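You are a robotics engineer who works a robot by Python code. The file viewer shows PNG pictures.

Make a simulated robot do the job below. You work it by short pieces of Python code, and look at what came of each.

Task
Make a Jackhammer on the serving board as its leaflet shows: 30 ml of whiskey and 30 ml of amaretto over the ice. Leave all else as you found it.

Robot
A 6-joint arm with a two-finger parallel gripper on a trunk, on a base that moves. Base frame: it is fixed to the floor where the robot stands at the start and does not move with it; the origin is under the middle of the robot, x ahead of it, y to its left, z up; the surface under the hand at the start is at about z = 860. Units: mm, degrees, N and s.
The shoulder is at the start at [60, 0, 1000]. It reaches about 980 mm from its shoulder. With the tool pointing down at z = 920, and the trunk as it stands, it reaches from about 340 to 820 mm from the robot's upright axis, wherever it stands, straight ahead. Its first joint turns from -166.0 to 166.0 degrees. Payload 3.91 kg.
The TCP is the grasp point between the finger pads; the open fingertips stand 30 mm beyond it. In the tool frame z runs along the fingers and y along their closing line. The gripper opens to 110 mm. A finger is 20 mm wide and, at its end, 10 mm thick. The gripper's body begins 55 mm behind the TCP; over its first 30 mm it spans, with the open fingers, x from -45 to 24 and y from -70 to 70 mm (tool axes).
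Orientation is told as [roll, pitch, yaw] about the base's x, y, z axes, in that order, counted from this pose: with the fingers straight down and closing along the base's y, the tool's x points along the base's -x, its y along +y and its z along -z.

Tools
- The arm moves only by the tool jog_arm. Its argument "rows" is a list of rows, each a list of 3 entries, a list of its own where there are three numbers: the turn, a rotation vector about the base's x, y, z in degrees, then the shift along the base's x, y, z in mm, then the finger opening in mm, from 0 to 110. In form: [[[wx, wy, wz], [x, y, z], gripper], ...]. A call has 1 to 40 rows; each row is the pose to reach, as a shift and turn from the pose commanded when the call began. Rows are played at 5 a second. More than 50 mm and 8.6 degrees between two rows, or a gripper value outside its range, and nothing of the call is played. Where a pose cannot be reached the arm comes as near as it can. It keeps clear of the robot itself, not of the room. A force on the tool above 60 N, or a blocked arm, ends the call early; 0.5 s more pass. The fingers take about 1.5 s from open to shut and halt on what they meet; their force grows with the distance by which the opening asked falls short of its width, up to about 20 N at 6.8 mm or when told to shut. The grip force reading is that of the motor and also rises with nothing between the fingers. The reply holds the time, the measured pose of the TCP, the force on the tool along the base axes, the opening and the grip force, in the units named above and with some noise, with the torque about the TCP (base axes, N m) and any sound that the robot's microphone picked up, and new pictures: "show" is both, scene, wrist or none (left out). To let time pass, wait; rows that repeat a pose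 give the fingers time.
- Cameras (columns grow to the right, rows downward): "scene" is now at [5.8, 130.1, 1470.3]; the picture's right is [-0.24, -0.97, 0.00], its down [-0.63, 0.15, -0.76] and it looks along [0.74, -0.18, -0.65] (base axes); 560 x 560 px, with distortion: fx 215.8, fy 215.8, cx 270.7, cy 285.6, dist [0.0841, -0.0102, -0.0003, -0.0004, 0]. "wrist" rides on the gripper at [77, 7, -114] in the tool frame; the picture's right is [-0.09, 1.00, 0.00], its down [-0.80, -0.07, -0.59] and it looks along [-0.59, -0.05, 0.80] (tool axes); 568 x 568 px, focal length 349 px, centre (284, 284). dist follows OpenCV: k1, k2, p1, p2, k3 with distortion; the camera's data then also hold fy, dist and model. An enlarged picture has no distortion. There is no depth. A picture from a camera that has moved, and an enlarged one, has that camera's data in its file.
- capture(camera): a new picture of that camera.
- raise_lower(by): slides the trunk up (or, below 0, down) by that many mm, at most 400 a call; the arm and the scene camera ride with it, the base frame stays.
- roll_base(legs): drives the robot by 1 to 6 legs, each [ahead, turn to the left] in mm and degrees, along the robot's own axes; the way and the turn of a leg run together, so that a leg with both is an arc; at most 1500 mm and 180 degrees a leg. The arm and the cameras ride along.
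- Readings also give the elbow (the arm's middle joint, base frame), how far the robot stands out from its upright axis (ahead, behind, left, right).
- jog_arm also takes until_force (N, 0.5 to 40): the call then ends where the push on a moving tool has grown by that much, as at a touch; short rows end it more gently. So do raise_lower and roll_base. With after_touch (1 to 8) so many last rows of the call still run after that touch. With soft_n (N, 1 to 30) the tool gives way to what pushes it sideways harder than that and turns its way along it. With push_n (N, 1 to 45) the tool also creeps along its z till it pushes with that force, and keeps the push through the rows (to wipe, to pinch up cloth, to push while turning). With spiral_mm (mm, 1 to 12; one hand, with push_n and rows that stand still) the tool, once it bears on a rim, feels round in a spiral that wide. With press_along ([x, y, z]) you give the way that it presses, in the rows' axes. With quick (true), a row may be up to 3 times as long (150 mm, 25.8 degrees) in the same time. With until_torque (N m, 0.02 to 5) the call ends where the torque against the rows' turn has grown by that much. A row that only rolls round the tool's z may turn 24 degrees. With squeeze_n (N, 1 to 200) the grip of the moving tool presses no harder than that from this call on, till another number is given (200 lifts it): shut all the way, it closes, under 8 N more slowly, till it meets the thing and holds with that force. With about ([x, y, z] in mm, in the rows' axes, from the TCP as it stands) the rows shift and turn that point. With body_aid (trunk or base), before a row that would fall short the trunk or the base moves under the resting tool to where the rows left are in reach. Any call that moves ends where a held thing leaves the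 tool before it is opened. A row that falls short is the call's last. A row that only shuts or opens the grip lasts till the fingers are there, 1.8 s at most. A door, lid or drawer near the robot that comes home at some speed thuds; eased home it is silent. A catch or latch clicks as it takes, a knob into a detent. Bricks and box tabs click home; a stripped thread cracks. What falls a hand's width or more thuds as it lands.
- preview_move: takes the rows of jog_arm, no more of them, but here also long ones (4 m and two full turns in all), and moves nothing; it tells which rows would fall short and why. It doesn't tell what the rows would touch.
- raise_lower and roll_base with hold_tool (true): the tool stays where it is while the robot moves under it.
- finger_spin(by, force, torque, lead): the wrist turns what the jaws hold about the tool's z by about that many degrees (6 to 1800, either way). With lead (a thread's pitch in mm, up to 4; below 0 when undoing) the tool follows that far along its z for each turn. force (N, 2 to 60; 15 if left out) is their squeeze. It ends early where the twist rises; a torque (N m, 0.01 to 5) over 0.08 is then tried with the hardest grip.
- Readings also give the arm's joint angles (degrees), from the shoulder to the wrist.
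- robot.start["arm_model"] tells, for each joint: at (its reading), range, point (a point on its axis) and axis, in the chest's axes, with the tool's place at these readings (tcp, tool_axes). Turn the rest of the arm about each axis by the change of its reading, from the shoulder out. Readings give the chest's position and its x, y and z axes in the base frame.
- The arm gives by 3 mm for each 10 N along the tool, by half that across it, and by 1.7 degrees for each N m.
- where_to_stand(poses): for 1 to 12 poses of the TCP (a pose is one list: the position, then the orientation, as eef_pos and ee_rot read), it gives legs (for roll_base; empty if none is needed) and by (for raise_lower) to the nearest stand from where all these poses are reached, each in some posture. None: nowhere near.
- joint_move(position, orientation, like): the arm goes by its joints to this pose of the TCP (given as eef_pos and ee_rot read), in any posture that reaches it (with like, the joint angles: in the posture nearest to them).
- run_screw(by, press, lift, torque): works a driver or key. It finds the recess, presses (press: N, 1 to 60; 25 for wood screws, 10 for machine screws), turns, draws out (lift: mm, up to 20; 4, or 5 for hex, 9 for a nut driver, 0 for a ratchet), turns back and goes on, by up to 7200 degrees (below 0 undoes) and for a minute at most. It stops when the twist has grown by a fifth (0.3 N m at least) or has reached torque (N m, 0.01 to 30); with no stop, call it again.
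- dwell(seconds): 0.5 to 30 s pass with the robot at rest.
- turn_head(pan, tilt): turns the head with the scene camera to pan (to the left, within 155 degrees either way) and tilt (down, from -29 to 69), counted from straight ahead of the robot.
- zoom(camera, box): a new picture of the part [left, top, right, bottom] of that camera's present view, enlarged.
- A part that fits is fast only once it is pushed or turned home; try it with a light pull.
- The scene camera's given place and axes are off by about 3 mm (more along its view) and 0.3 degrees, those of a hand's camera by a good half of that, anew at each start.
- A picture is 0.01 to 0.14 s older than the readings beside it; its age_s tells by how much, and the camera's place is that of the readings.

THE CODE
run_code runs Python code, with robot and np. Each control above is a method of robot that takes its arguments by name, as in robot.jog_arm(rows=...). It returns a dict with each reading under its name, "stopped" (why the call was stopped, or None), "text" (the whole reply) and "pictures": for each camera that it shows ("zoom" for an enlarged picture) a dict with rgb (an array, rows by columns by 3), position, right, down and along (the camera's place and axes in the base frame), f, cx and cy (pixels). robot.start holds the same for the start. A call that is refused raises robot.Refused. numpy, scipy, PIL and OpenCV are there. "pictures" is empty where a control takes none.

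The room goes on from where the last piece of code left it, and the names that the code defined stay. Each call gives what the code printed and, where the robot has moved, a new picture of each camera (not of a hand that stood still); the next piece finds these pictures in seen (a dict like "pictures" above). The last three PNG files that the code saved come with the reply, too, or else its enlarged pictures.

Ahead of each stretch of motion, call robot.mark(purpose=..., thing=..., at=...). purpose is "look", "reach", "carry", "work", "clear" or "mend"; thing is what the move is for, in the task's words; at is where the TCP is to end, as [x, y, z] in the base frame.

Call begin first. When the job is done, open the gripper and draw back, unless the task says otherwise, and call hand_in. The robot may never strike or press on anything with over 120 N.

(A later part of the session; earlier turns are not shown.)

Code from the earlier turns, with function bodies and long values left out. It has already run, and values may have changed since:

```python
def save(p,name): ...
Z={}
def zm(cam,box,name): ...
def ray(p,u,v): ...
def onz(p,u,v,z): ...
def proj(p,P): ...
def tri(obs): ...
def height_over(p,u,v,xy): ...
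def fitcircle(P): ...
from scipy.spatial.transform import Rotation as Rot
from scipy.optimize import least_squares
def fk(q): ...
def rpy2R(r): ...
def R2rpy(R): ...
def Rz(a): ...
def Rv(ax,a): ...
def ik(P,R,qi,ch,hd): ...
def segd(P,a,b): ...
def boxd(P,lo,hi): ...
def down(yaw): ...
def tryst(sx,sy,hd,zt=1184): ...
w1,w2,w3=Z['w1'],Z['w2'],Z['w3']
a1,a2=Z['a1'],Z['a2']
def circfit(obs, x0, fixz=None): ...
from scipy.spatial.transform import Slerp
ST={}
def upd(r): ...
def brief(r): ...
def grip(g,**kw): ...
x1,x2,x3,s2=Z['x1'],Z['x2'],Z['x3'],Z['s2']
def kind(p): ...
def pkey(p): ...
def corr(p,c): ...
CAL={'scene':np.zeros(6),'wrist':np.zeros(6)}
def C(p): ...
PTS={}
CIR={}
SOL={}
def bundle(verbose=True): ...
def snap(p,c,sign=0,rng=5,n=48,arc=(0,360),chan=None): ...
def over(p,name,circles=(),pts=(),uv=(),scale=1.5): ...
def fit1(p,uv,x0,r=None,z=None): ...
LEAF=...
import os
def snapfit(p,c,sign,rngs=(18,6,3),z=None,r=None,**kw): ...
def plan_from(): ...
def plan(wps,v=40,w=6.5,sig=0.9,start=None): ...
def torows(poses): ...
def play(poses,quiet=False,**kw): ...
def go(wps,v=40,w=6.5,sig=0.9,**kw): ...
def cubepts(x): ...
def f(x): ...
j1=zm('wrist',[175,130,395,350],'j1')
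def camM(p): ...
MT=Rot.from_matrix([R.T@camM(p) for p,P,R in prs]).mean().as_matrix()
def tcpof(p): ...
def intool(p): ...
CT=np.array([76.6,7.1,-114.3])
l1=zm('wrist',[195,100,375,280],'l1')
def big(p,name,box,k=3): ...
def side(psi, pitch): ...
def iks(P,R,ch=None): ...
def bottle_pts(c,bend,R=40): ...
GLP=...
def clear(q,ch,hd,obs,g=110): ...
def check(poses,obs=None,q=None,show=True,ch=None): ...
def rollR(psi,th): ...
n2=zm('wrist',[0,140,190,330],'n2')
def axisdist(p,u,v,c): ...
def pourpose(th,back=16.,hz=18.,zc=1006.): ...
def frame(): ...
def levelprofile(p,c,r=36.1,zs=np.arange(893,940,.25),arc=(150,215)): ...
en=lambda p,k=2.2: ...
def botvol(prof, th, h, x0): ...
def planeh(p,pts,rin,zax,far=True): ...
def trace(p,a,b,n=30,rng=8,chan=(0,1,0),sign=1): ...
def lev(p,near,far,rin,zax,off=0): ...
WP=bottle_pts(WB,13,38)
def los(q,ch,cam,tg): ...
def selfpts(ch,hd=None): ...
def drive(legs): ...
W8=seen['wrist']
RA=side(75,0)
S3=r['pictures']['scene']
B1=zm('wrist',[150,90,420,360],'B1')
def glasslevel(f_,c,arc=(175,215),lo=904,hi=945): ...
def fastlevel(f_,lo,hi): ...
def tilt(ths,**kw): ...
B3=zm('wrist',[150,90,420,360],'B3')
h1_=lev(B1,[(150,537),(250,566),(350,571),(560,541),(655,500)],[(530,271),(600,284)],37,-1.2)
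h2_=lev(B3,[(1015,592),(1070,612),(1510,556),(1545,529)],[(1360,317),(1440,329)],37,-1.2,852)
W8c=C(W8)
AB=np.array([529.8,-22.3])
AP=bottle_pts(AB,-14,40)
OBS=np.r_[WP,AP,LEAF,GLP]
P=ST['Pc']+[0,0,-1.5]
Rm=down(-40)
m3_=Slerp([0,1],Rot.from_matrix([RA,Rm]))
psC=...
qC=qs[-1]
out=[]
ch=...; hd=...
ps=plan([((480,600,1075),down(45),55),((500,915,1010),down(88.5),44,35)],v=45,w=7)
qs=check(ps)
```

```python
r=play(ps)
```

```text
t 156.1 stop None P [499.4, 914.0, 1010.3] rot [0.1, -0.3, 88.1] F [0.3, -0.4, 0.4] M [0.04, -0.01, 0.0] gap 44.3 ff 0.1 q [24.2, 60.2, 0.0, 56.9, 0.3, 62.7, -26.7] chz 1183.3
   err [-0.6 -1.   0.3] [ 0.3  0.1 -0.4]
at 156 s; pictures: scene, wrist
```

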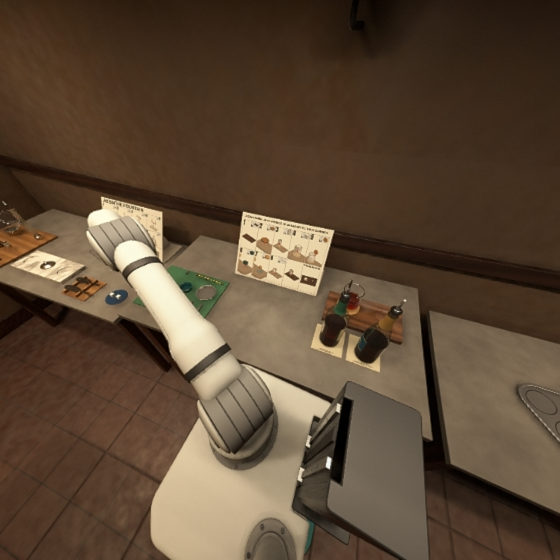

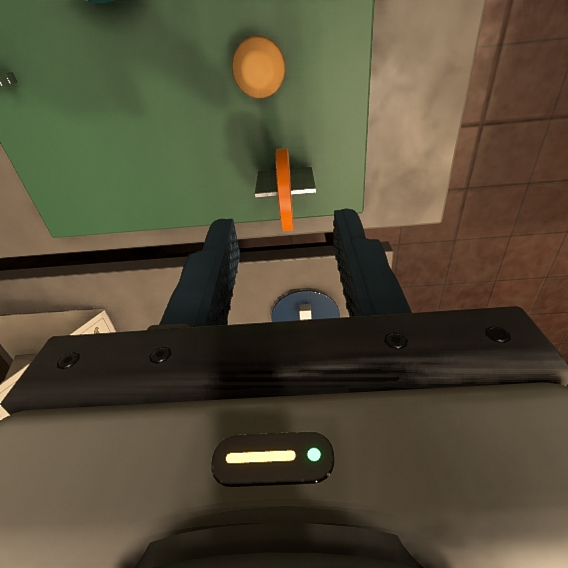

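```python
W9=seen['wrist'];S4=seen['scene']
uv=proj(C(W9),[500,924,905])[0];D1=zm('wrist',[uv[0]-70,uv[1]-70,uv[0]+70,uv[1]+70],'D1');print(tcpof(D1)[0])
uv=proj(C(W9),[510,858,875])[0];D2=zm('wrist',[uv[0]-55,max(uv[1]-55,0),uv[0]+55,max(uv[1]-55,0)+110],'D2')
big(Z['a2'],'o1',(40,120,180,290),5)
```

```text
[ 500.6  914.4 1009.7]
at 156 s; pictures: D1.png, D2.png, o1.png
```

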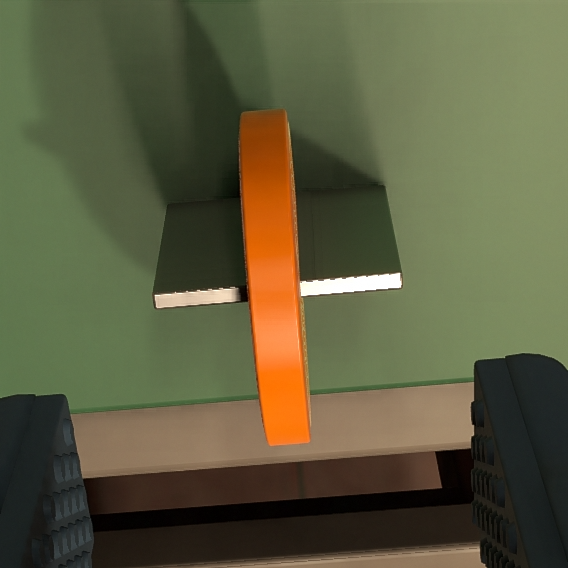

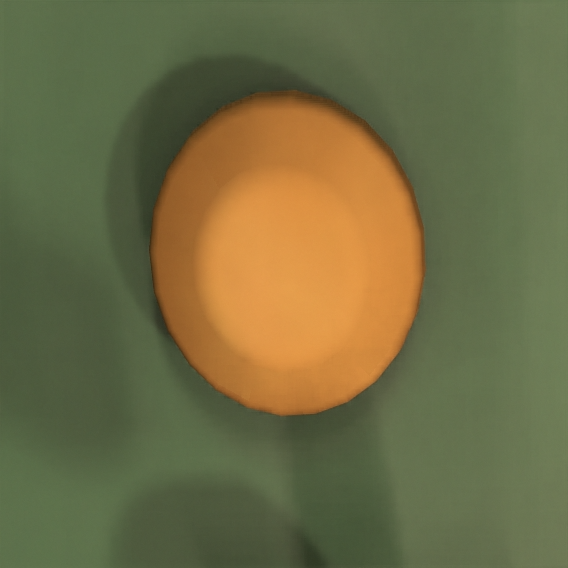

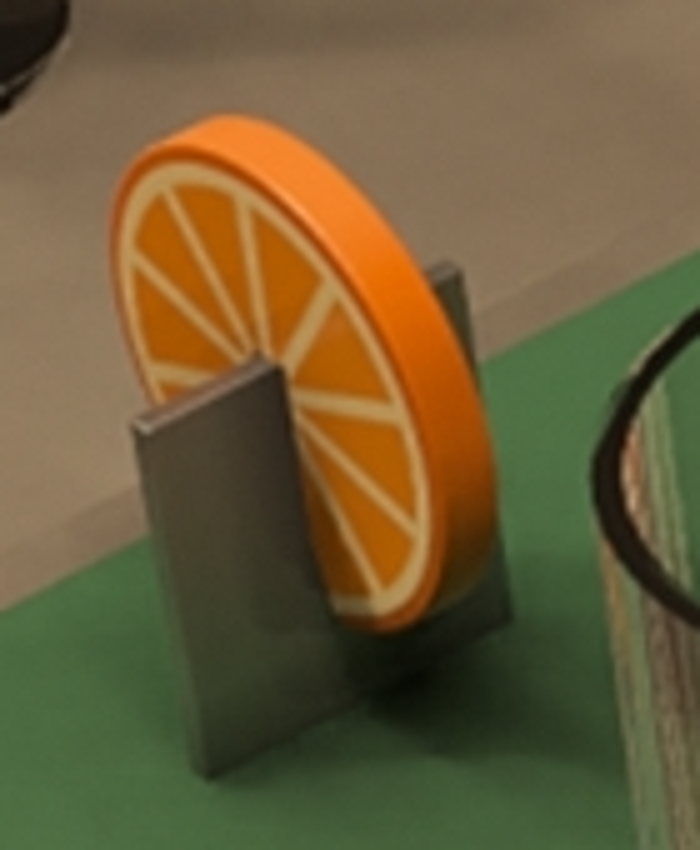

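```python
FO=[(D1,67,395,-1,44.3),(D1,476,361,1,44.3),(n2,483,252,-1,109.9),(j1,139,229,-1,44.5),(j1,414,207,1,44.5),(w2,316,262,-1,109.8),(x3,461,495,-1,109.8),(l1,107,376,-1,47.4),(l1,451,347,1,47.4)]
def raw(p): return {**p,'position':CT,'right':MT[:,0],'down':MT[:,1],'along':MT[:,2]}
def fres(cal,fx):
    return np.concatenate([proj(corr(raw(p),cal),[fx[0],s*(g/2+fx[1]),fx[2]])[0]-[u,v] for p,u,v,s,g in FO])
s=least_squares(lambda x:fres(CAL['wrist']*[0,0,0,1,1,1]+[0,x[3],0,0,0,0],x),[10,1.5,30,0]);print(s.x,s.fun)
s=least_squares(lambda x:fres(CAL['wrist'],x),[10,1.5,30]);print(s.x,s.fun)
PTS['plateB']+=[(D1,154,301)];PTS['plateF']+=[(D1,402,281)];PTS['matFL']+=[(W9,363.5,211)];PTS['matBL']+=[(W9,52,236)]
bundle(False);print(SOL['plateB'],SOL['plateF'],SOL['rec2'],SOL['rim2'],SOL['rec1'])
s=least_squares(lambda x:fres(CAL['wrist'],x),[10,1.5,30]);print(s.x)
q=C(D1);print([onz(q,u,v,z) for u,v,z in [(241,112,902),(287,110,902),(268,445,922),(310,443,922),(249,320,934),(303,320,934)]])
```

```text
[ 1.4  1.2 27.8  7.7] [-5.  -0.2  1.1  0.   2.2  0.4  8.1  0.1 -1.7  0.5 -1.9 -0.7  0.3  0.4
 -0.2 -0.5  0.   0.4]
[10.   1.3 30. ] [-5.2 -0.1  0.9  0.   2.3  0.4  7.9  0.1 -1.7  0.5 -1.8 -0.7  0.4  0.4
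 -0.4 -0.5 -0.1  0.4]
{'scene': [2.83, 0.38, -1.29, -0.02, 0.02, 0.26], 'wrist': [-0.49, -0.3, -3.1, -0.04, -0.01, 0.02]}
[519.4 921.8 911.5] [479.9 923.7 910.2] [716.2 -73.9  25.5 880.8] [722.2  62.2  37.5 984. ] [721.   61.1  48.4 880.4]
[ 9.3  1.4 30.9]
[array([502.3, 897.3, 902. ]), array([495.3, 897.8, 902. ]), array([503.9, 943.9, 922. ]), array([497.1, 944.3, 922. ]), array([503.3, 917.2, 934. ]), array([495.6, 918.1, 934. ])]
at 156 s; pictures: none, as the robot has not moved
```

```python
robot.mark(purpose='reach',thing='orange wheel',at=[499.5,922.8,946])
r=go([((499.3,922.8,985),down(88.3),30,20),((499.3,922.8,946),None,26,16)])
r=grip(0,squeeze_n=8)
```

```text
t 157.8 stop None P [499.5, 922.5, 945.3] rot [0.2, -0.2, 88.1] F [-0.2, -0.3, 0.8] M [-0.02, -0.02, -0.03] gap 26.5 ff 0.1 q [23.8, 66.9, 0.0, 53.5, 0.3, 59.5, -26.3] chz 1183.3
   err [ 0.2 -0.3 -0.7] [ 0.2  0.2 -0.2]
t 159.4 stop None P [499.2, 922.5, 945.7] rot [0.2, -0.1, 88.1] F [0.4, 0.7, 0.2] M [0.02, 0.01, 0.0] gap 6.1 ff 17.3 q [23.8, 66.9, 0.0, 53.5, 0.2, 59.6, -26.2] chz 1183.3
    mean force: [0.24, -0.12, 0.04]
at 159 s; pictures: scene, wrist
```

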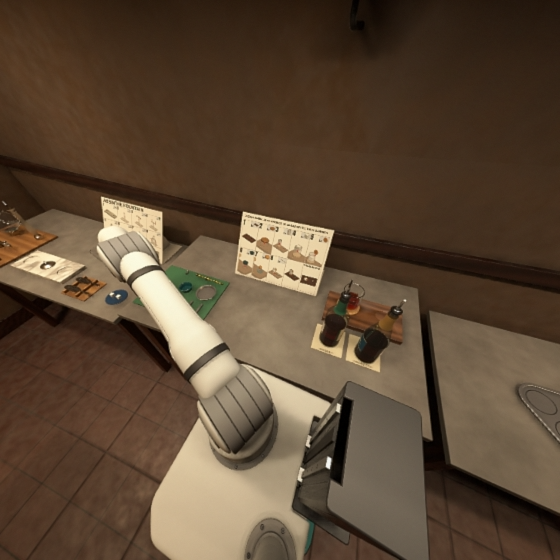

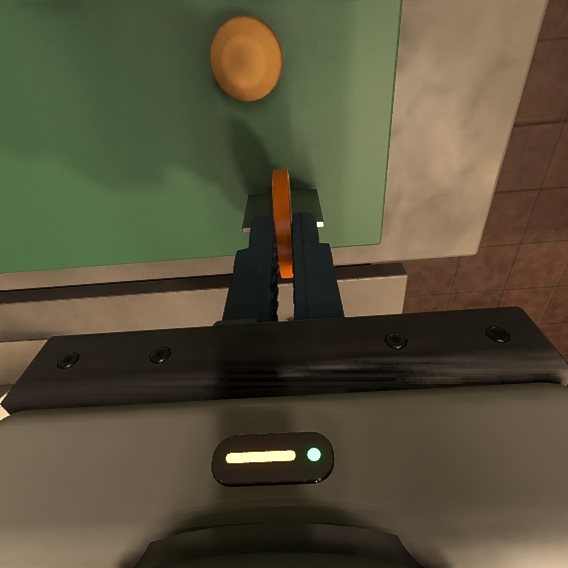

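```python
E1=zm('wrist',[205,140,365,300],'E1');Po,Ro=tcpof(E1);print(Po,R2rpy(Ro),ST['Pc'])
uv=proj(C(seen['wrist']),[510,858,875])[0];print(uv);E2=zm('wrist',[uv[0]-60,max(uv[1]-60,0),uv[0]+60,max(uv[1]-60,0)+120],'E2')
```

```text
[500.4 923.2 946.3] [ 0.2 -0.1 88.1] [499.3 922.8 946. ]
[245.7  67. ]
at 159 s; pictures: E1.png, E2.png
```

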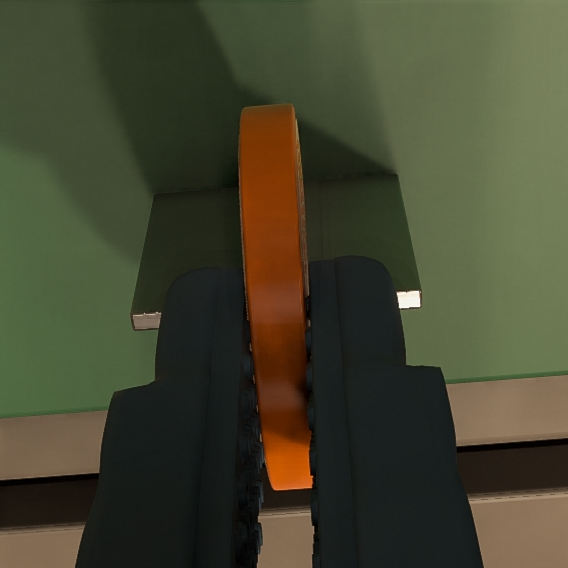

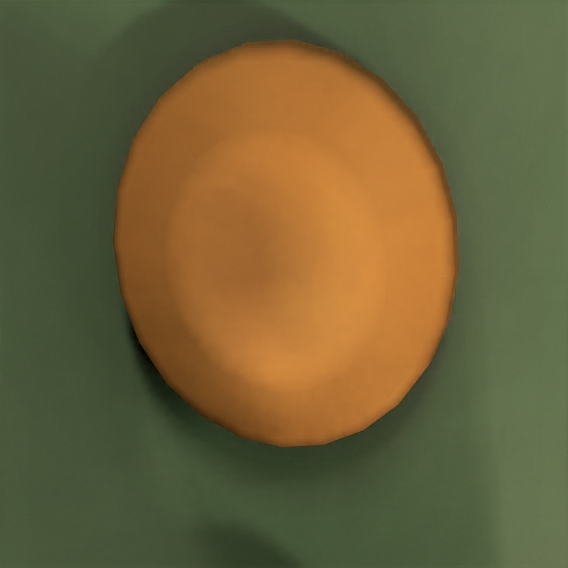

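```python
q=intool(E1)
for z in (34,35,36): a,b=onz(q,132,323,z),onz(q,421,299,z);print(a,b,round(np.linalg.norm(a-b),1),(a+b)/2)
GL=np.array([722.5,62.]);ZRIM=984.;RO=down(88.3)
robot.mark(purpose='carry',thing='orange wheel',at=[721.4,24.6,1019])
P=ST['Pc']
r=go([(P+[0,0,34],None,None,9)],sig=.7)
ps=plan([((520,880,1020),None,None,30),((640,520,1085),None,None),((715,200,1095),None,None),((721.4,30,1085),RO,None,35),((721.4,24.6,1056),RO,None,16)],v=45);check(ps)
r=play(ps)
```

```text
[  1.  -20.4  34. ] [ 1.2 18.8 34. ] 39.2 [ 1.1 -0.8 34. ]
[  0.5 -20.6  35. ] [ 0.7 18.9 35. ] 39.4 [ 0.6 -0.8 35. ]
[ -0.  -20.7  36. ] [ 0.1 19.  36. ] 39.7 [ 0.1 -0.9 36. ]
t 161.1 stop None P [499.5, 921.5, 980.1] rot [0.2, -0.1, 88.1] F [0.2, -0.6, 0.4] M [0.03, -0.01, -0.01] gap 6.1 ff 17.4 q [23.9, 63.8, 0.0, 54.2, 0.2, 61.9, -26.3] chz 1183.3
   err [ 0.2 -1.3  0.1] [ 0.1  0.2 -0.2]
28 rows; ik err 0.0 max dq 7.0 {'fore': (107, 27), 'wrist': (112, 21), 'body': (82, 20), 'cam': (110, 18), 'fing': (42, 27), 'table': (92, 0), 'self': (68, 27)} end q [ 110.8   42.9    0.    83.6    0.    53.5 -113.3]
t 167.2 stop None P [721.8, 23.4, 1055.0] rot [0.2, -0.1, 88.1] F [0.0, -1.0, -0.1] M [-0.05, 0.02, 0.01] gap 6.6 ff 17.6 q [110.9, 43.0, 0.0, 83.4, 0.1, 53.8, -113.3] chz 1183.3
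   err [ 0.4 -1.2 -1. ] [ 0.1  0.2 -0.2]
at 167 s; pictures: scene, wrist
```

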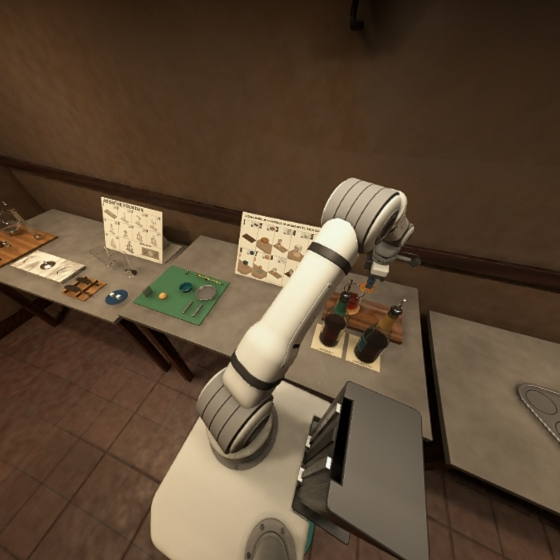

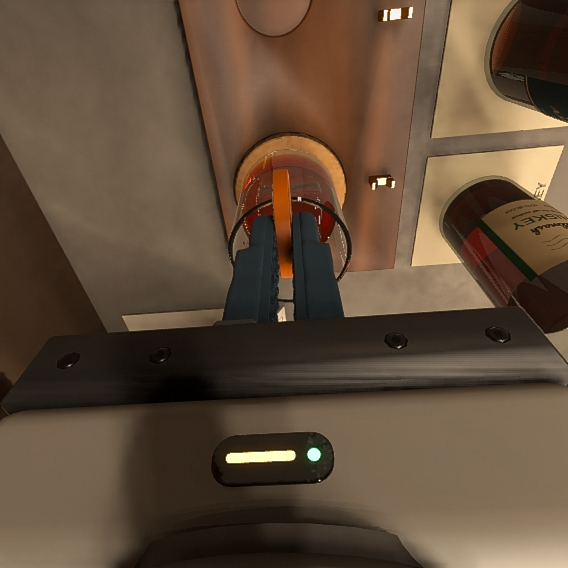

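```python
F1=zm('wrist',[185,130,385,330],'F1');print(tcpof(F1)[0])
uv=proj(C(S4),[721,30,1000])[0];BOX2=[uv[0]-20,uv[1]-20,uv[0]+20,uv[1]+20];F2=zm('scene',BOX2,'F2')
```

```text
[ 721.1   21.9 1054.7]
at 167 s; pictures: F1.png, F2.png
```

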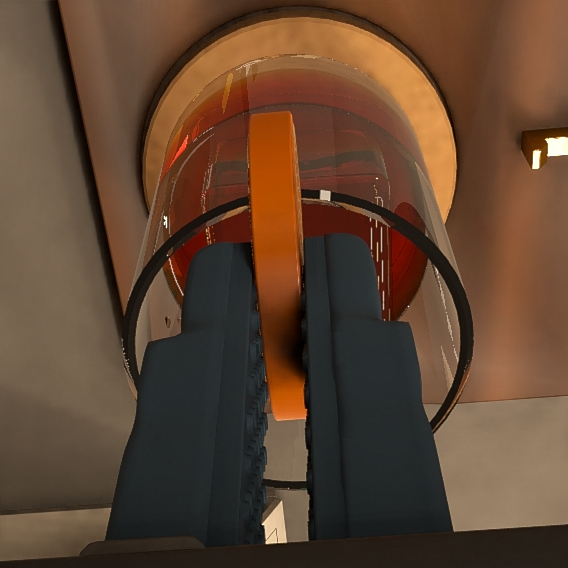

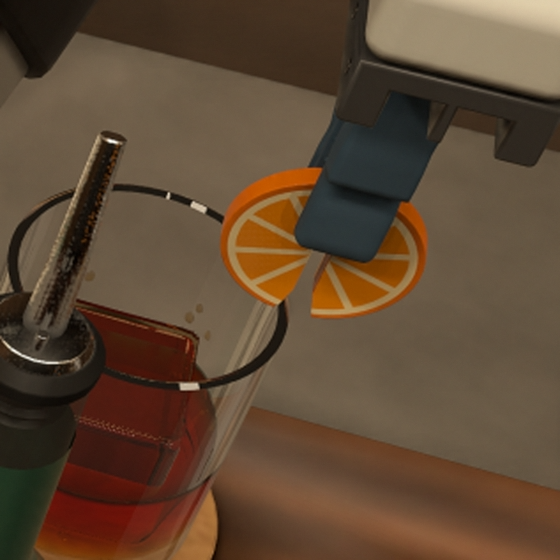

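```python
q=intool(F1);uvr=[(128,335),(150,269),(190,229),(235,205),(325,195),(380,212),(430,250),(459,300),(467,345),(449,400),(288,485)]
def fitT(q,uv,x0,r=None,z=None):
    def f(x): return [np.linalg.norm(onz(q,u,v,x[3] if z is None else z)[:2]-x[:2])-(x[2] if r is None else r) for u,v in uv]
    s=least_squares(f,np.array(x0,float),loss='soft_l1',f_scale=.3);x=s.x
    if r is not None:x[2]=r
    if z is not None:x[3]=z
    return x,round(float(np.median(abs(s.fun))),2)
for kw in (dict(r=37.45),dict(z=70.7)): c,e=fitT(q,uvr,[-37,0,37.4,71],**kw);print(c,e,'wall at x',c[0]+c[2])
qs_=C(F2)
def onx(q,u,v,x):
    o,d=ray(q,u,v);return o+d*(x-o[0])/d[0]
cR,e=fit1(F2,[(14,250),(40,207),(130,188),(198,207),(282,320),(260,358),(188,386),(120,378)],[*GL,37.45,984],z=984,r=37.45);print(cR,e)
xf=721.1-3.5;print('mouth',onx(qs_,278,305,xf),onx(qs_,311,318,xf),'top',onx(qs_,312,252,xf),onx(qs_,326,256,xf))
```

```text
[-37.7  -0.1  37.5  71.8] 0.13 wall at x -0.27849724122601316
[-37.   -0.1  37.2  70.7] 0.13 wall at x 0.1863731250019356
[722.3  62.5  37.5 984. ] 0.22
mouth [717.6  28.5 993.1] [717.6  19.  991.2] top [ 717.6   26.5 1016.3] [ 717.6   22.7 1016. ]
at 167 s; pictures: none, as the robot has not moved
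```

```python
P=ST['Pc']+[0,0.7,0]
r=go([(P+[0,0,-6],None,None,5),(P+[0,0,-30],None,None,5),(P+[0,0,-37],None,None,2.5)],sig=.4,until_force=2.2)
F3=zm('wrist',[185,130,385,330],'F3');print(tcpof(F3)[0]);F4=zm('scene',BOX2,'F4')
```

```text
t 169.7 stop None P [721.1, 24.4, 1021.2] rot [0.2, -0.1, 88.1] F [0.0, -0.5, -0.4] M [0.01, 0.01, -0.01] gap 6.6 ff 17.8 q [110.8, 45.8, 0.0, 84.6, 0.1, 49.8, -113.2] chz 1183.3
   err [-0.3 -0.9  2.2] [ 0.1  0.2 -0.2]
[ 722.1   23.6 1018.3]
at 170 s; pictures: scene, wrist, F3.png, F4.png
```

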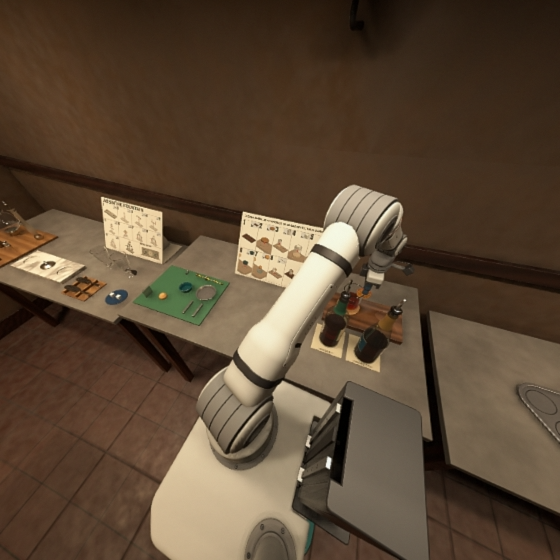

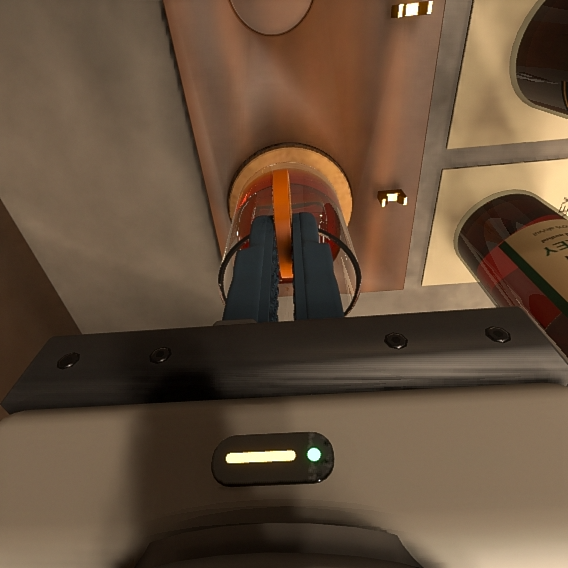

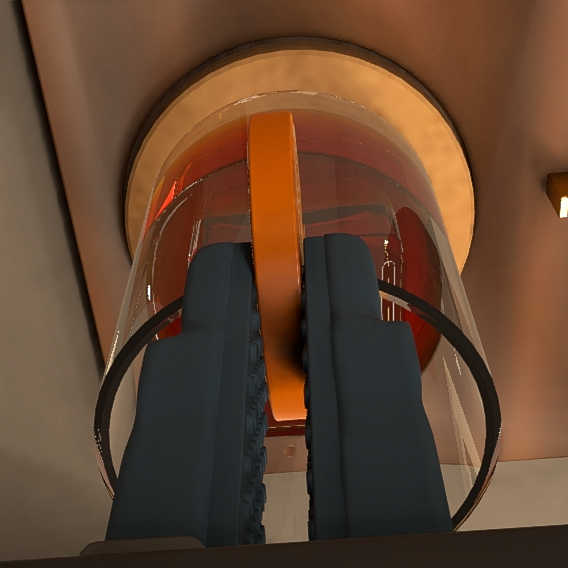

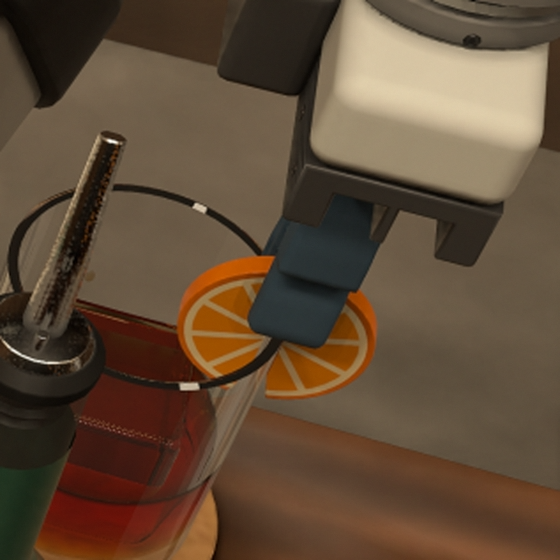

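```python
robot.mark(purpose='clear',thing='orange wheel',at=[721.4,25,1075])
r=grip(28)
r=go([(ST['Pc']+[0,0,52],None,34,16)],sig=.7)
F5=zm('scene',BOX2,'F5');F6=zm('wrist',[185,100,385,300],'F6')
i3,j0=Z['i3'],Z['j0']
CIR['dish']=[(w2,[(6,160),(25,120),(70,108),(130,135),(162,195),(145,238),(105,249),(40,222)]),(a2,[(356,262),(378,235),(418,226),(458,238),(475,260),(455,286),(415,295),(375,285)]),
 (i3,[(84,240),(150,155),(230,105),(310,86),(400,98),(465,145),(488,215),(465,320),(385,405),(280,455)]),(j0,[(57,325),(95,232),(180,155),(300,108),(390,105),(470,145),(507,230),(470,335),(370,425),(230,470),(120,450),(68,385)])]
SOL['dish']=np.array([581,786,29,888.]);bundle(False);print(SOL['dish'])
c=SOL['dish'];print('foot',[axisdist(j0,u,v,c) for u,v in [(54,260)]],[np.round(np.linalg.norm(onz(C(j0),u,v,z)[:2]-c[:2]),1) for u,v in [(270,77),(150,105),(75,200)] for z in (866,868)])
print('floor',fit1(j0,[(85,300),(120,350),(200,366),(300,335),(370,265),(386,200),(360,140)],[*c[:2],22,870],z=870))
```

```text
t 170.4 stop None P [721.2, 24.2, 1020.9] rot [0.2, -0.1, 88.1] F [-0.4, 0.1, -0.2] M [0.05, 0.02, 0.01] gap 28.4 ff 0.0 q [110.8, 45.8, 0.0, 84.5, 0.1, 49.8, -113.2] chz 1183.3
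    mean force: [0.05, 0.05, -0.04]
t 172.0 stop None P [721.1, 23.5, 1069.4] rot [0.1, -0.1, 88.1] F [0.1, 0.1, -0.8] M [-0.03, 0.01, -0.02] gap 34.3 ff 0.1 q [110.8, 41.9, 0.0, 83.0, 0.1, 55.3, -113.2] chz 1183.3
   err [-0.3 -1.8 -1.6] [ 0.1  0.1 -0.2]
{'scene': [2.83, 0.29, -1.37, -0.02, 0.03, 0.29], 'wrist': [-0.68, -0.39, -2.97, -0.04, -0.01, -0.03]}
[581.8 786.7  28.9 888.4]
foot [array([-21.9, 856.1])] [np.float64(22.6), np.float64(23.4), np.float64(23.0), np.float64(24.3), np.float64(21.4), np.float64(22.4)]
floor (array([583.3, 788.9,  21.4, 870. ]), 0.09)
at 172 s; pictures: scene, wrist, F5.png, F6.png
```

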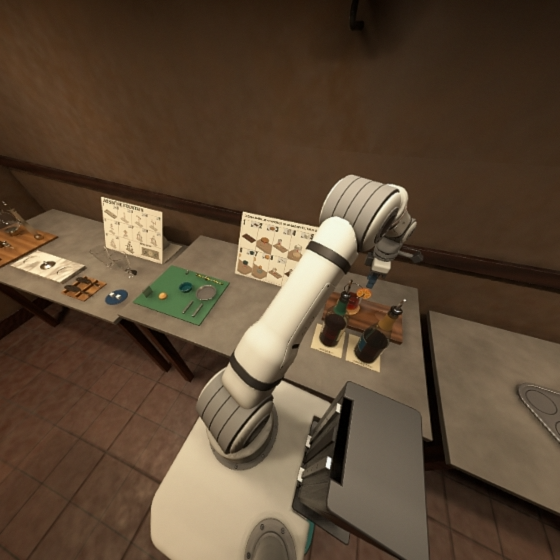

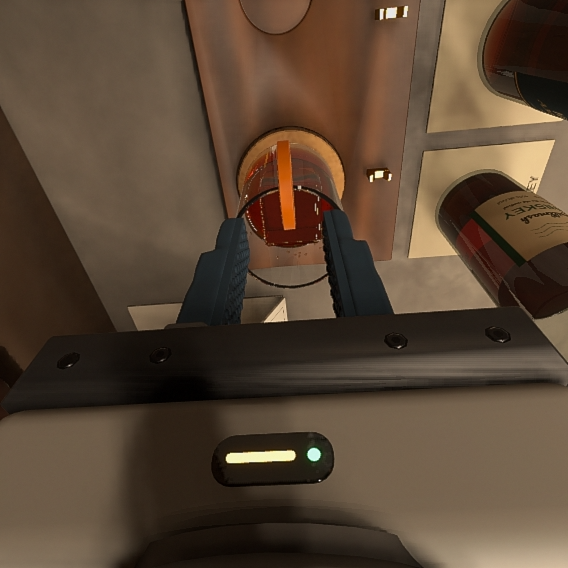

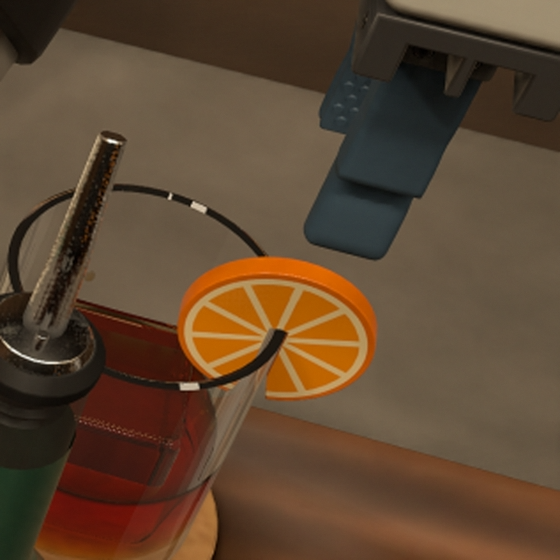

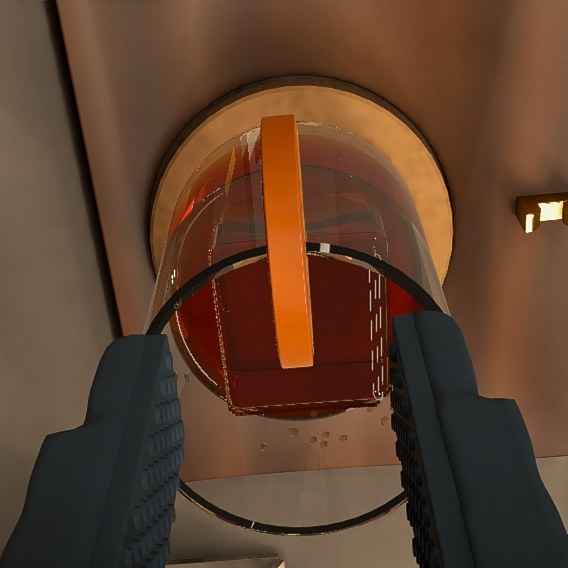

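```python
G1=zm('wrist',[220,0,330,110],'G1');G2=zm('wrist',[350,0,430,80],'G2');G3=zm('wrist',[340,135,420,215],'G3');os.remove('G1.png')
WH=np.array([[721.8,24.6+dy,984+dz,5] for dy in np.linspace(-21,21,7) for dz in np.linspace(-21,21,7) if dy*dy+dz*dz<=450])
OBS=np.r_[WP,AP,LEAF,GLP,WH]
robot.mark(purpose='reach',thing='dish',at=[581.8,786.7,908])
ps=plan([((705,200,1085),None,60),((620,580,1020),None,82),((581.8,786.7,965),RO,82,35),((581.8,786.7,908),None,82,20)],v=45);check(ps)
r=play(ps)
r=grip(0,squeeze_n=12)
```

```text
25 rows; ik err 0.0 max dq 5.0 {'fore': (110, 2), 'wrist': (106, 3), 'body': (76, 3), 'cam': (101, 5), 'fing': (35, 0), 'table': (18, 24), 'self': (69, 0)} end q [ 35.9  60.4   0.   74.6   0.   45.  -38.4]
t 177.4 stop None P [582.1, 784.5, 908.8] rot [0.2, -0.2, 87.9] F [-0.2, -0.3, 0.8] M [0.02, 0.01, 0.0] gap 81.2 ff 0.1 q [36.1, 60.2, 0.0, 75.0, 0.4, 44.7, -38.5] chz 1183.3
   err [ 0.3 -2.2  0.8] [ 0.2  0.2 -0.4]
t 178.9 stop None P [582.1, 784.9, 908.9] rot [0.2, -0.1, 87.9] F [-0.4, 0.3, -0.4] M [0.0, -0.01, -0.01] gap 57.1 ff 11.4 q [36.0, 60.3, 0.0, 74.9, 0.4, 44.9, -38.5] chz 1183.3
    mean force: [0.12, 0.09, -0.26]
at 179 s; pictures: scene, wrist, G2.png, G3.png
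```

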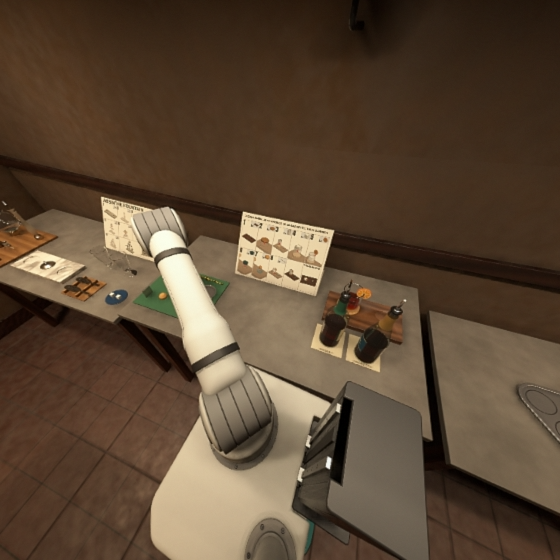

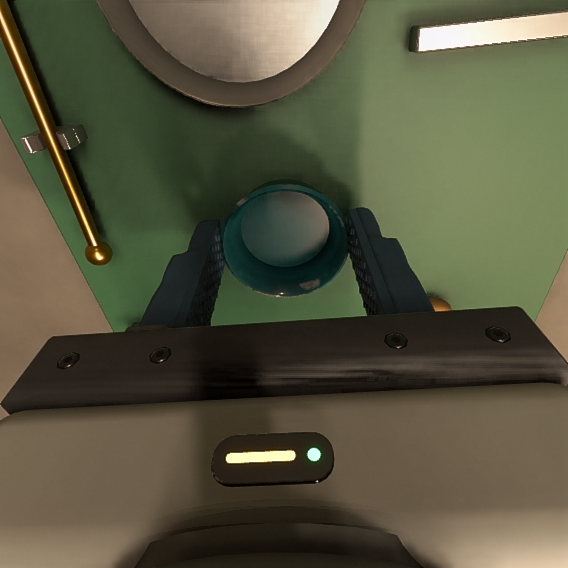

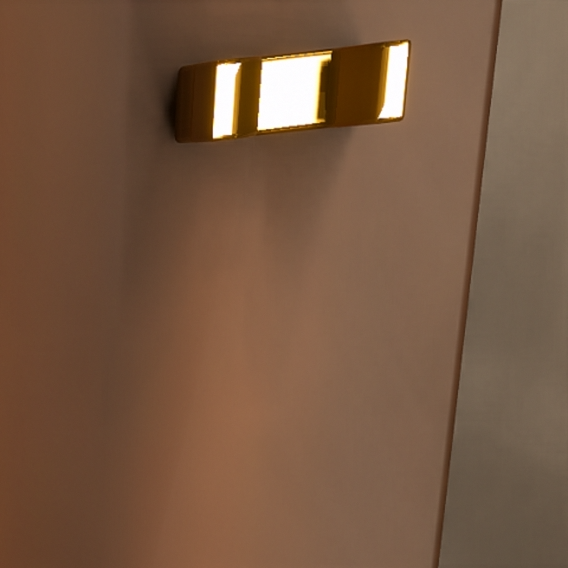

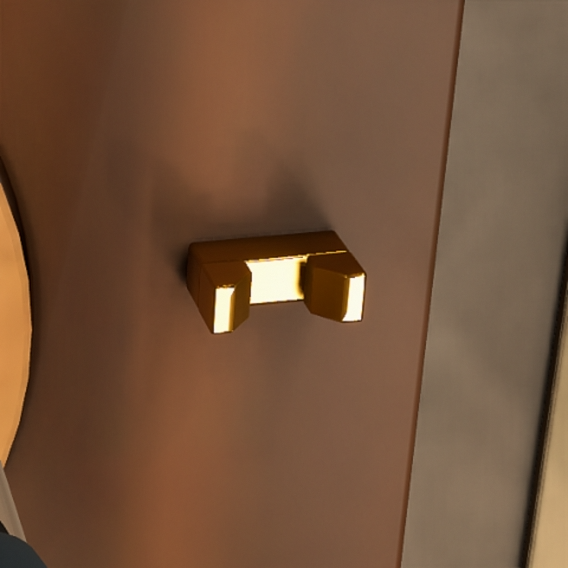

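```python
H1=zm('wrist',[195,130,375,310],'H1');Pd,Rd=tcpof(H1);print(Pd)
cd,e,uv=snapfit(H1,[Pd[0],Pd[1],29,888.4],0,rngs=(8,4),z=888.4,n=36,chan=[1,0,-.6]);print(cd,e,Rd.T@(cd[[0,1,3]]-Pd))
over(H1,'H1',[cd],uv=uv)
uvg=snap(G1,SOL['rec2'],sign=1,rng=10,n=24);print(fit1(G1,uvg,SOL['rec2'],z=880.6),SOL['rec2'])
over(G1,'o1',[SOL['rec2']],uv=uvg)
```

```text
[583.2 786.4 907.8]
[583.  787.3  28.9 888.4] 0.23 [-0.8  0.1 19.4]
(array([717.5, -74. ,  25.5, 880.6]), 0.01) [716.3 -74.1  25.5 880.7]
at 179 s; pictures: H1.png, o1.png
```

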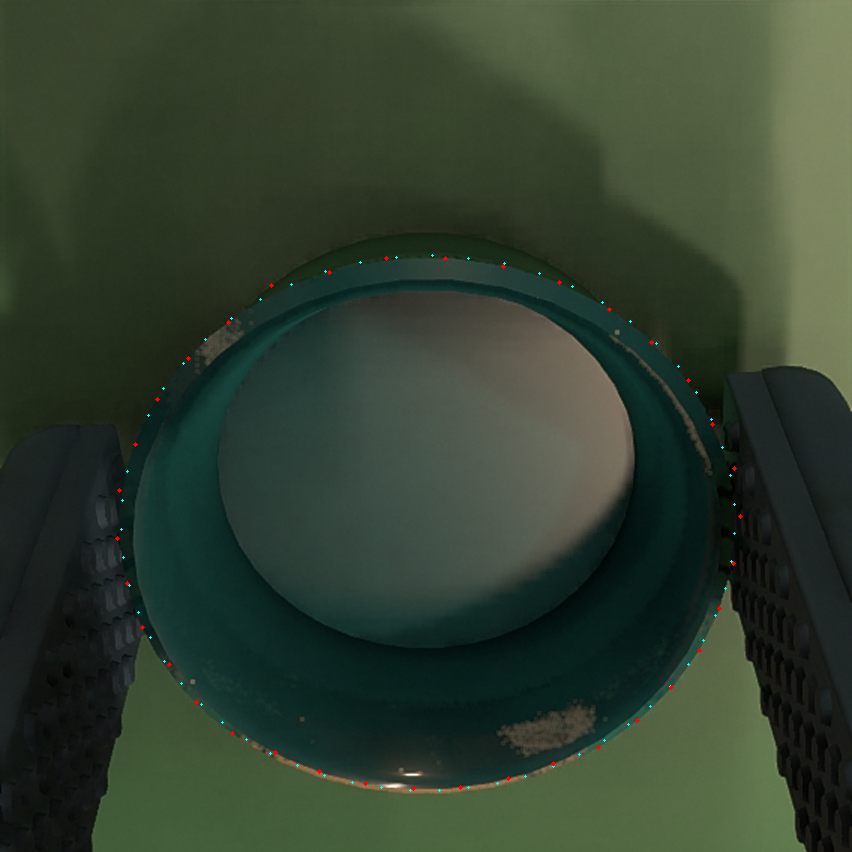

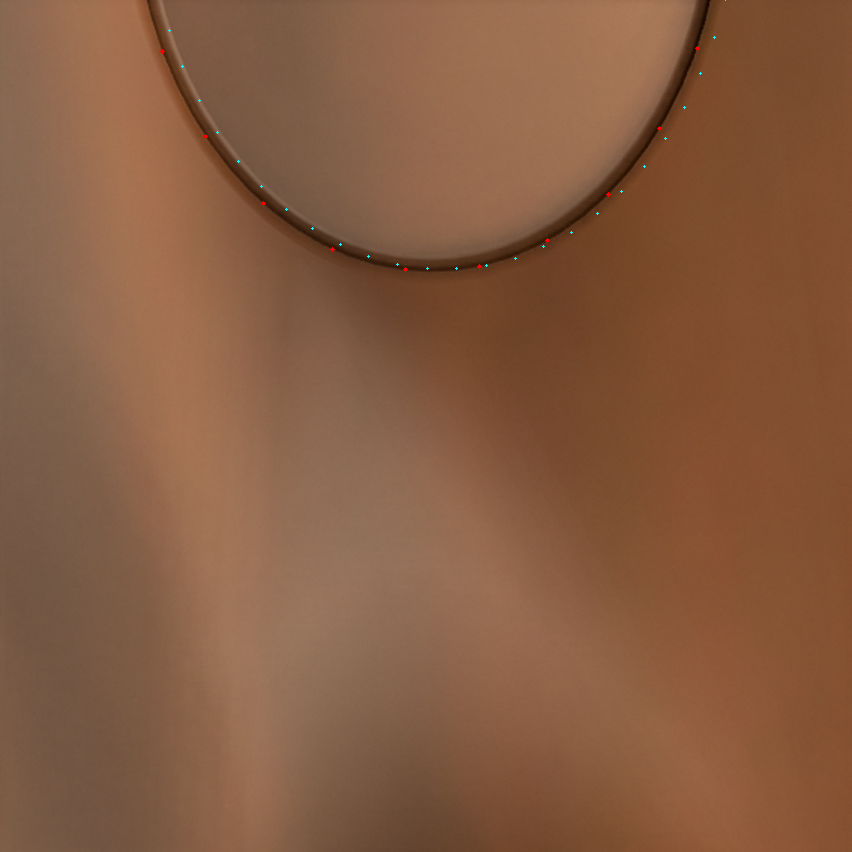

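```python
H2=zm('wrist',[0,0,280,280],'H2');H3=zm('wrist',[0,100,180,280],'H3');os.remove('H2.png');os.remove('H3.png')
T=np.array([717.,-74.8,919])
robot.mark(purpose='carry',thing='dish',at=[717,-74.8,919])
ps=plan([((583,784,975),None,None,25),((640,540,1060),None,None),((705,200,1090),None,None),((717,-60,1085),None,None),((717,-74.8,1010),None,None,35),((717,-74.8,950),None,None,22)],v=45);check(ps)
check([(T,RO,57)],q=np.array([118,58,0,75,0,45,-120.]))
print(min(np.linalg.norm(P-[0,0,30]-WH[:,:3],axis=1).min() for P,R,g in ps)-35)
r=play(ps)
```

```text
31 rows; ik err 0.0 max dq 5.1 {'fore': (61, 30), 'wrist': (65, 30), 'body': (35, 30), 'cam': (102, 17), 'fing': (47, 21), 'table': (20, 0), 'self': (51, 26)} end q [ 118.7   57.6    0.    72.7    0.    49.6 -121.3]
1 rows; ik err 0.0 max dq 2.9 {'fore': (49, 0), 'wrist': (48, 0), 'body': (29, 0), 'cam': (98, 0), 'fing': (69, 0), 'table': (29, 0), 'self': (52, 0)} end q [ 118.7   60.6    0.    72.1    0.    47.3 -121.3]
19.116414784558245
t 185.4 stop None P [716.5, -75.9, 950.0] rot [0.2, -0.1, 87.9] F [-0.2, -0.6, -0.2] M [0.0, 0.06, -0.02] gap 57.1 ff 11.6 q [118.8, 57.6, 0.0, 72.7, 0.0, 50.0, -121.0] chz 1183.3
   err [-0.5 -1.1  0. ] [ 0.1  0.2 -0.4]
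at 185 s; pictures: scene, wrist, 234_zoom.png, 235_zoom.png
```

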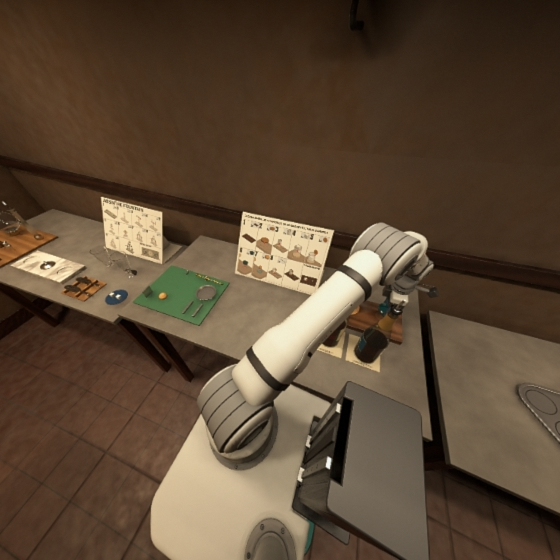

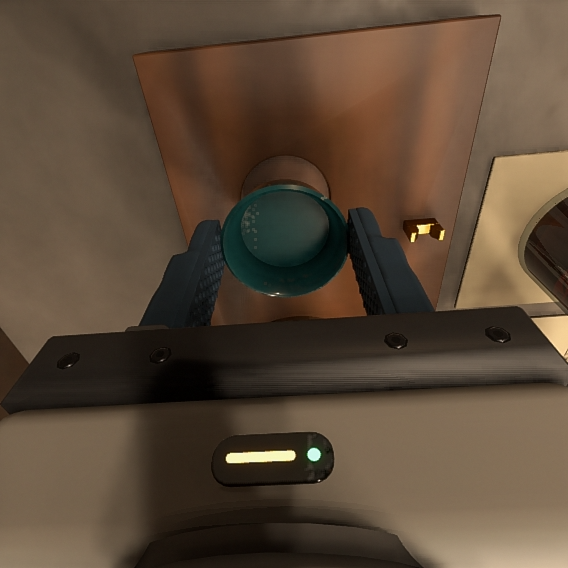

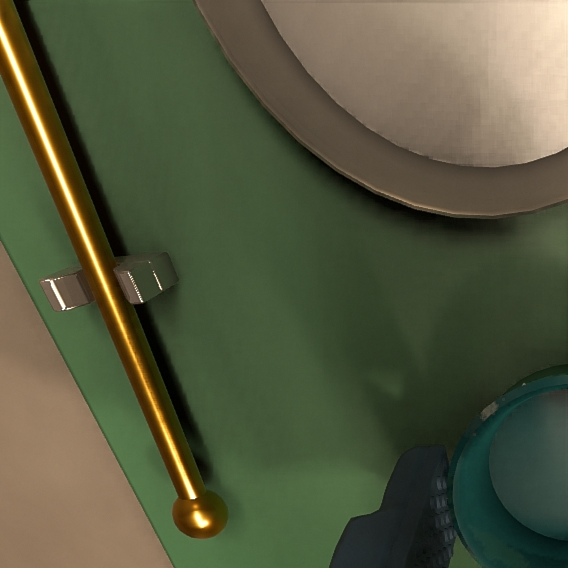

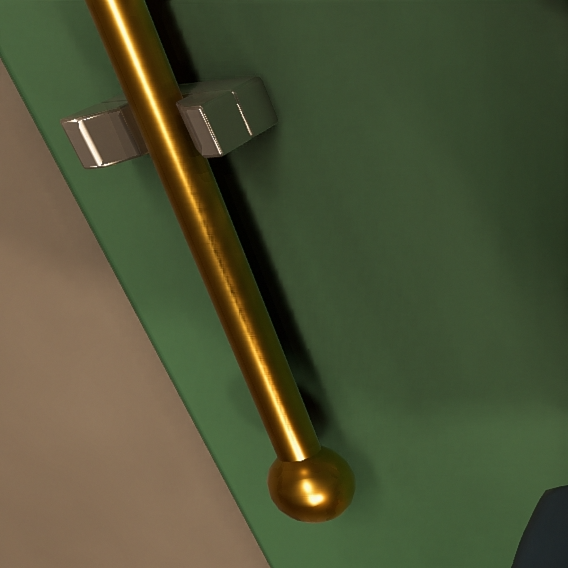

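```python
I1=zm('wrist',[195,120,375,300],'I1');Pt,Rt=tcpof(I1);print(Pt,ST['Pc'])
uv=snap(I1,[717,-74,25.5,880.7],sign=1,rng=12,n=16,arc=(205,335));c,e=fit1(I1,uv,[717,-74,25.5,880.7],z=880.7,r=25.5);print(c,e,Rt.T@(c[[0,1,3]]-Pt))
cd2,e,uv2=snapfit(I1,[Pt[0],Pt[1]+.8,29,Pt[2]-19.4],0,rngs=(6,3),z=Pt[2]-19.4,n=36,chan=[1,0,-.6]);print(cd2,e)
over(I1,'I1',[c,cd2],uv=uv)
```

```text
[717.6 -75.6 949. ] [717.  -74.8 950. ]
[716.9 -75.1  25.5 880.7] 0.19 [-0.2  0.3 68.3]
[717.5 -74.6  28.9 929.6] 0.14
at 185 s; pictures: I1.png
```

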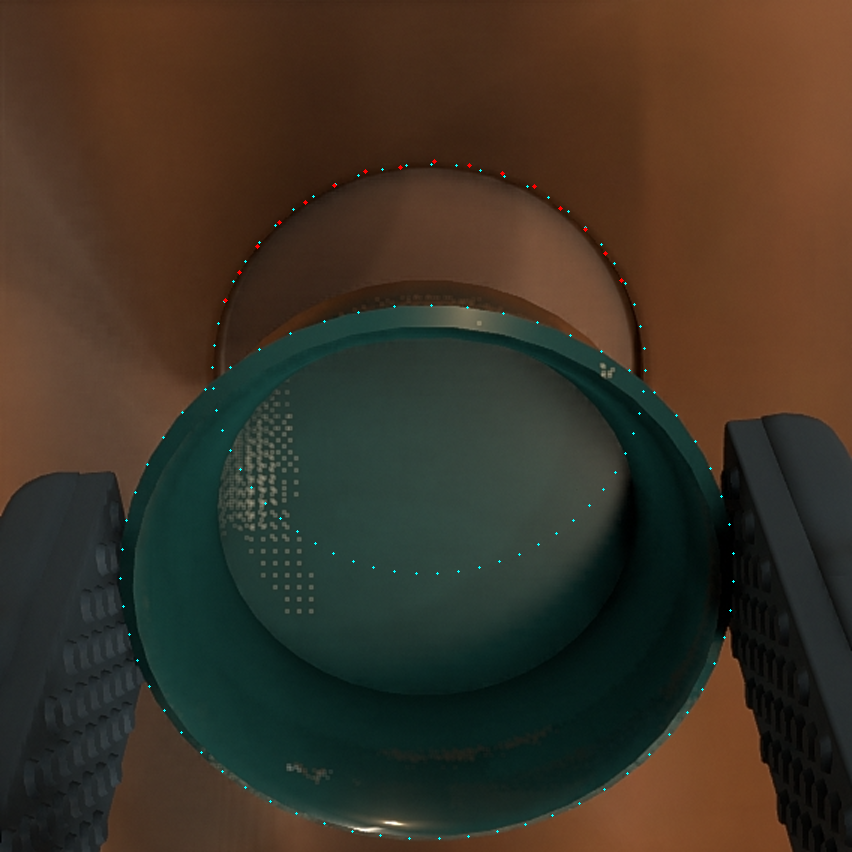

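```python
P=ST['Pc']+[-.5,-.3,0]
r=go([(P+[0,0,-23],None,None,5),(P+[0,0,-36],None,None,2.5)],sig=.4,until_force=3)
I2=zm('wrist',[195,120,375,300],'I2');print(tcpof(I2)[0]);I3=zm('wrist',[400,215,500,315],'I3')
```

```text
t 188.1 stop stopped in row 11: the force on the tool changed by as much as was asked; the commanded pose now lies on the row's line, as far along as the tool got P [716.3, -76.7, 917.9] rot [0.2, -0.2, 88.0] F [0.0, 1.1, 1.1] M [0.06, 0.0, -0.03] gap 57.1 ff 11.7 q [118.9, 60.8, 0.0, 71.9, 0.0, 47.6, -121.1] chz 1183.3
    stopped in row 11: the force on the tool changed by as much as was asked; the commanded pose now lies on the row's line, as far along as the tool got
   err [-0.2 -1.6  0. ] [ 0.2  0.2 -0.3]
[716.6 -77.6 916.9]
at 188 s; pictures: scene, wrist, I2.png, I3.png
```

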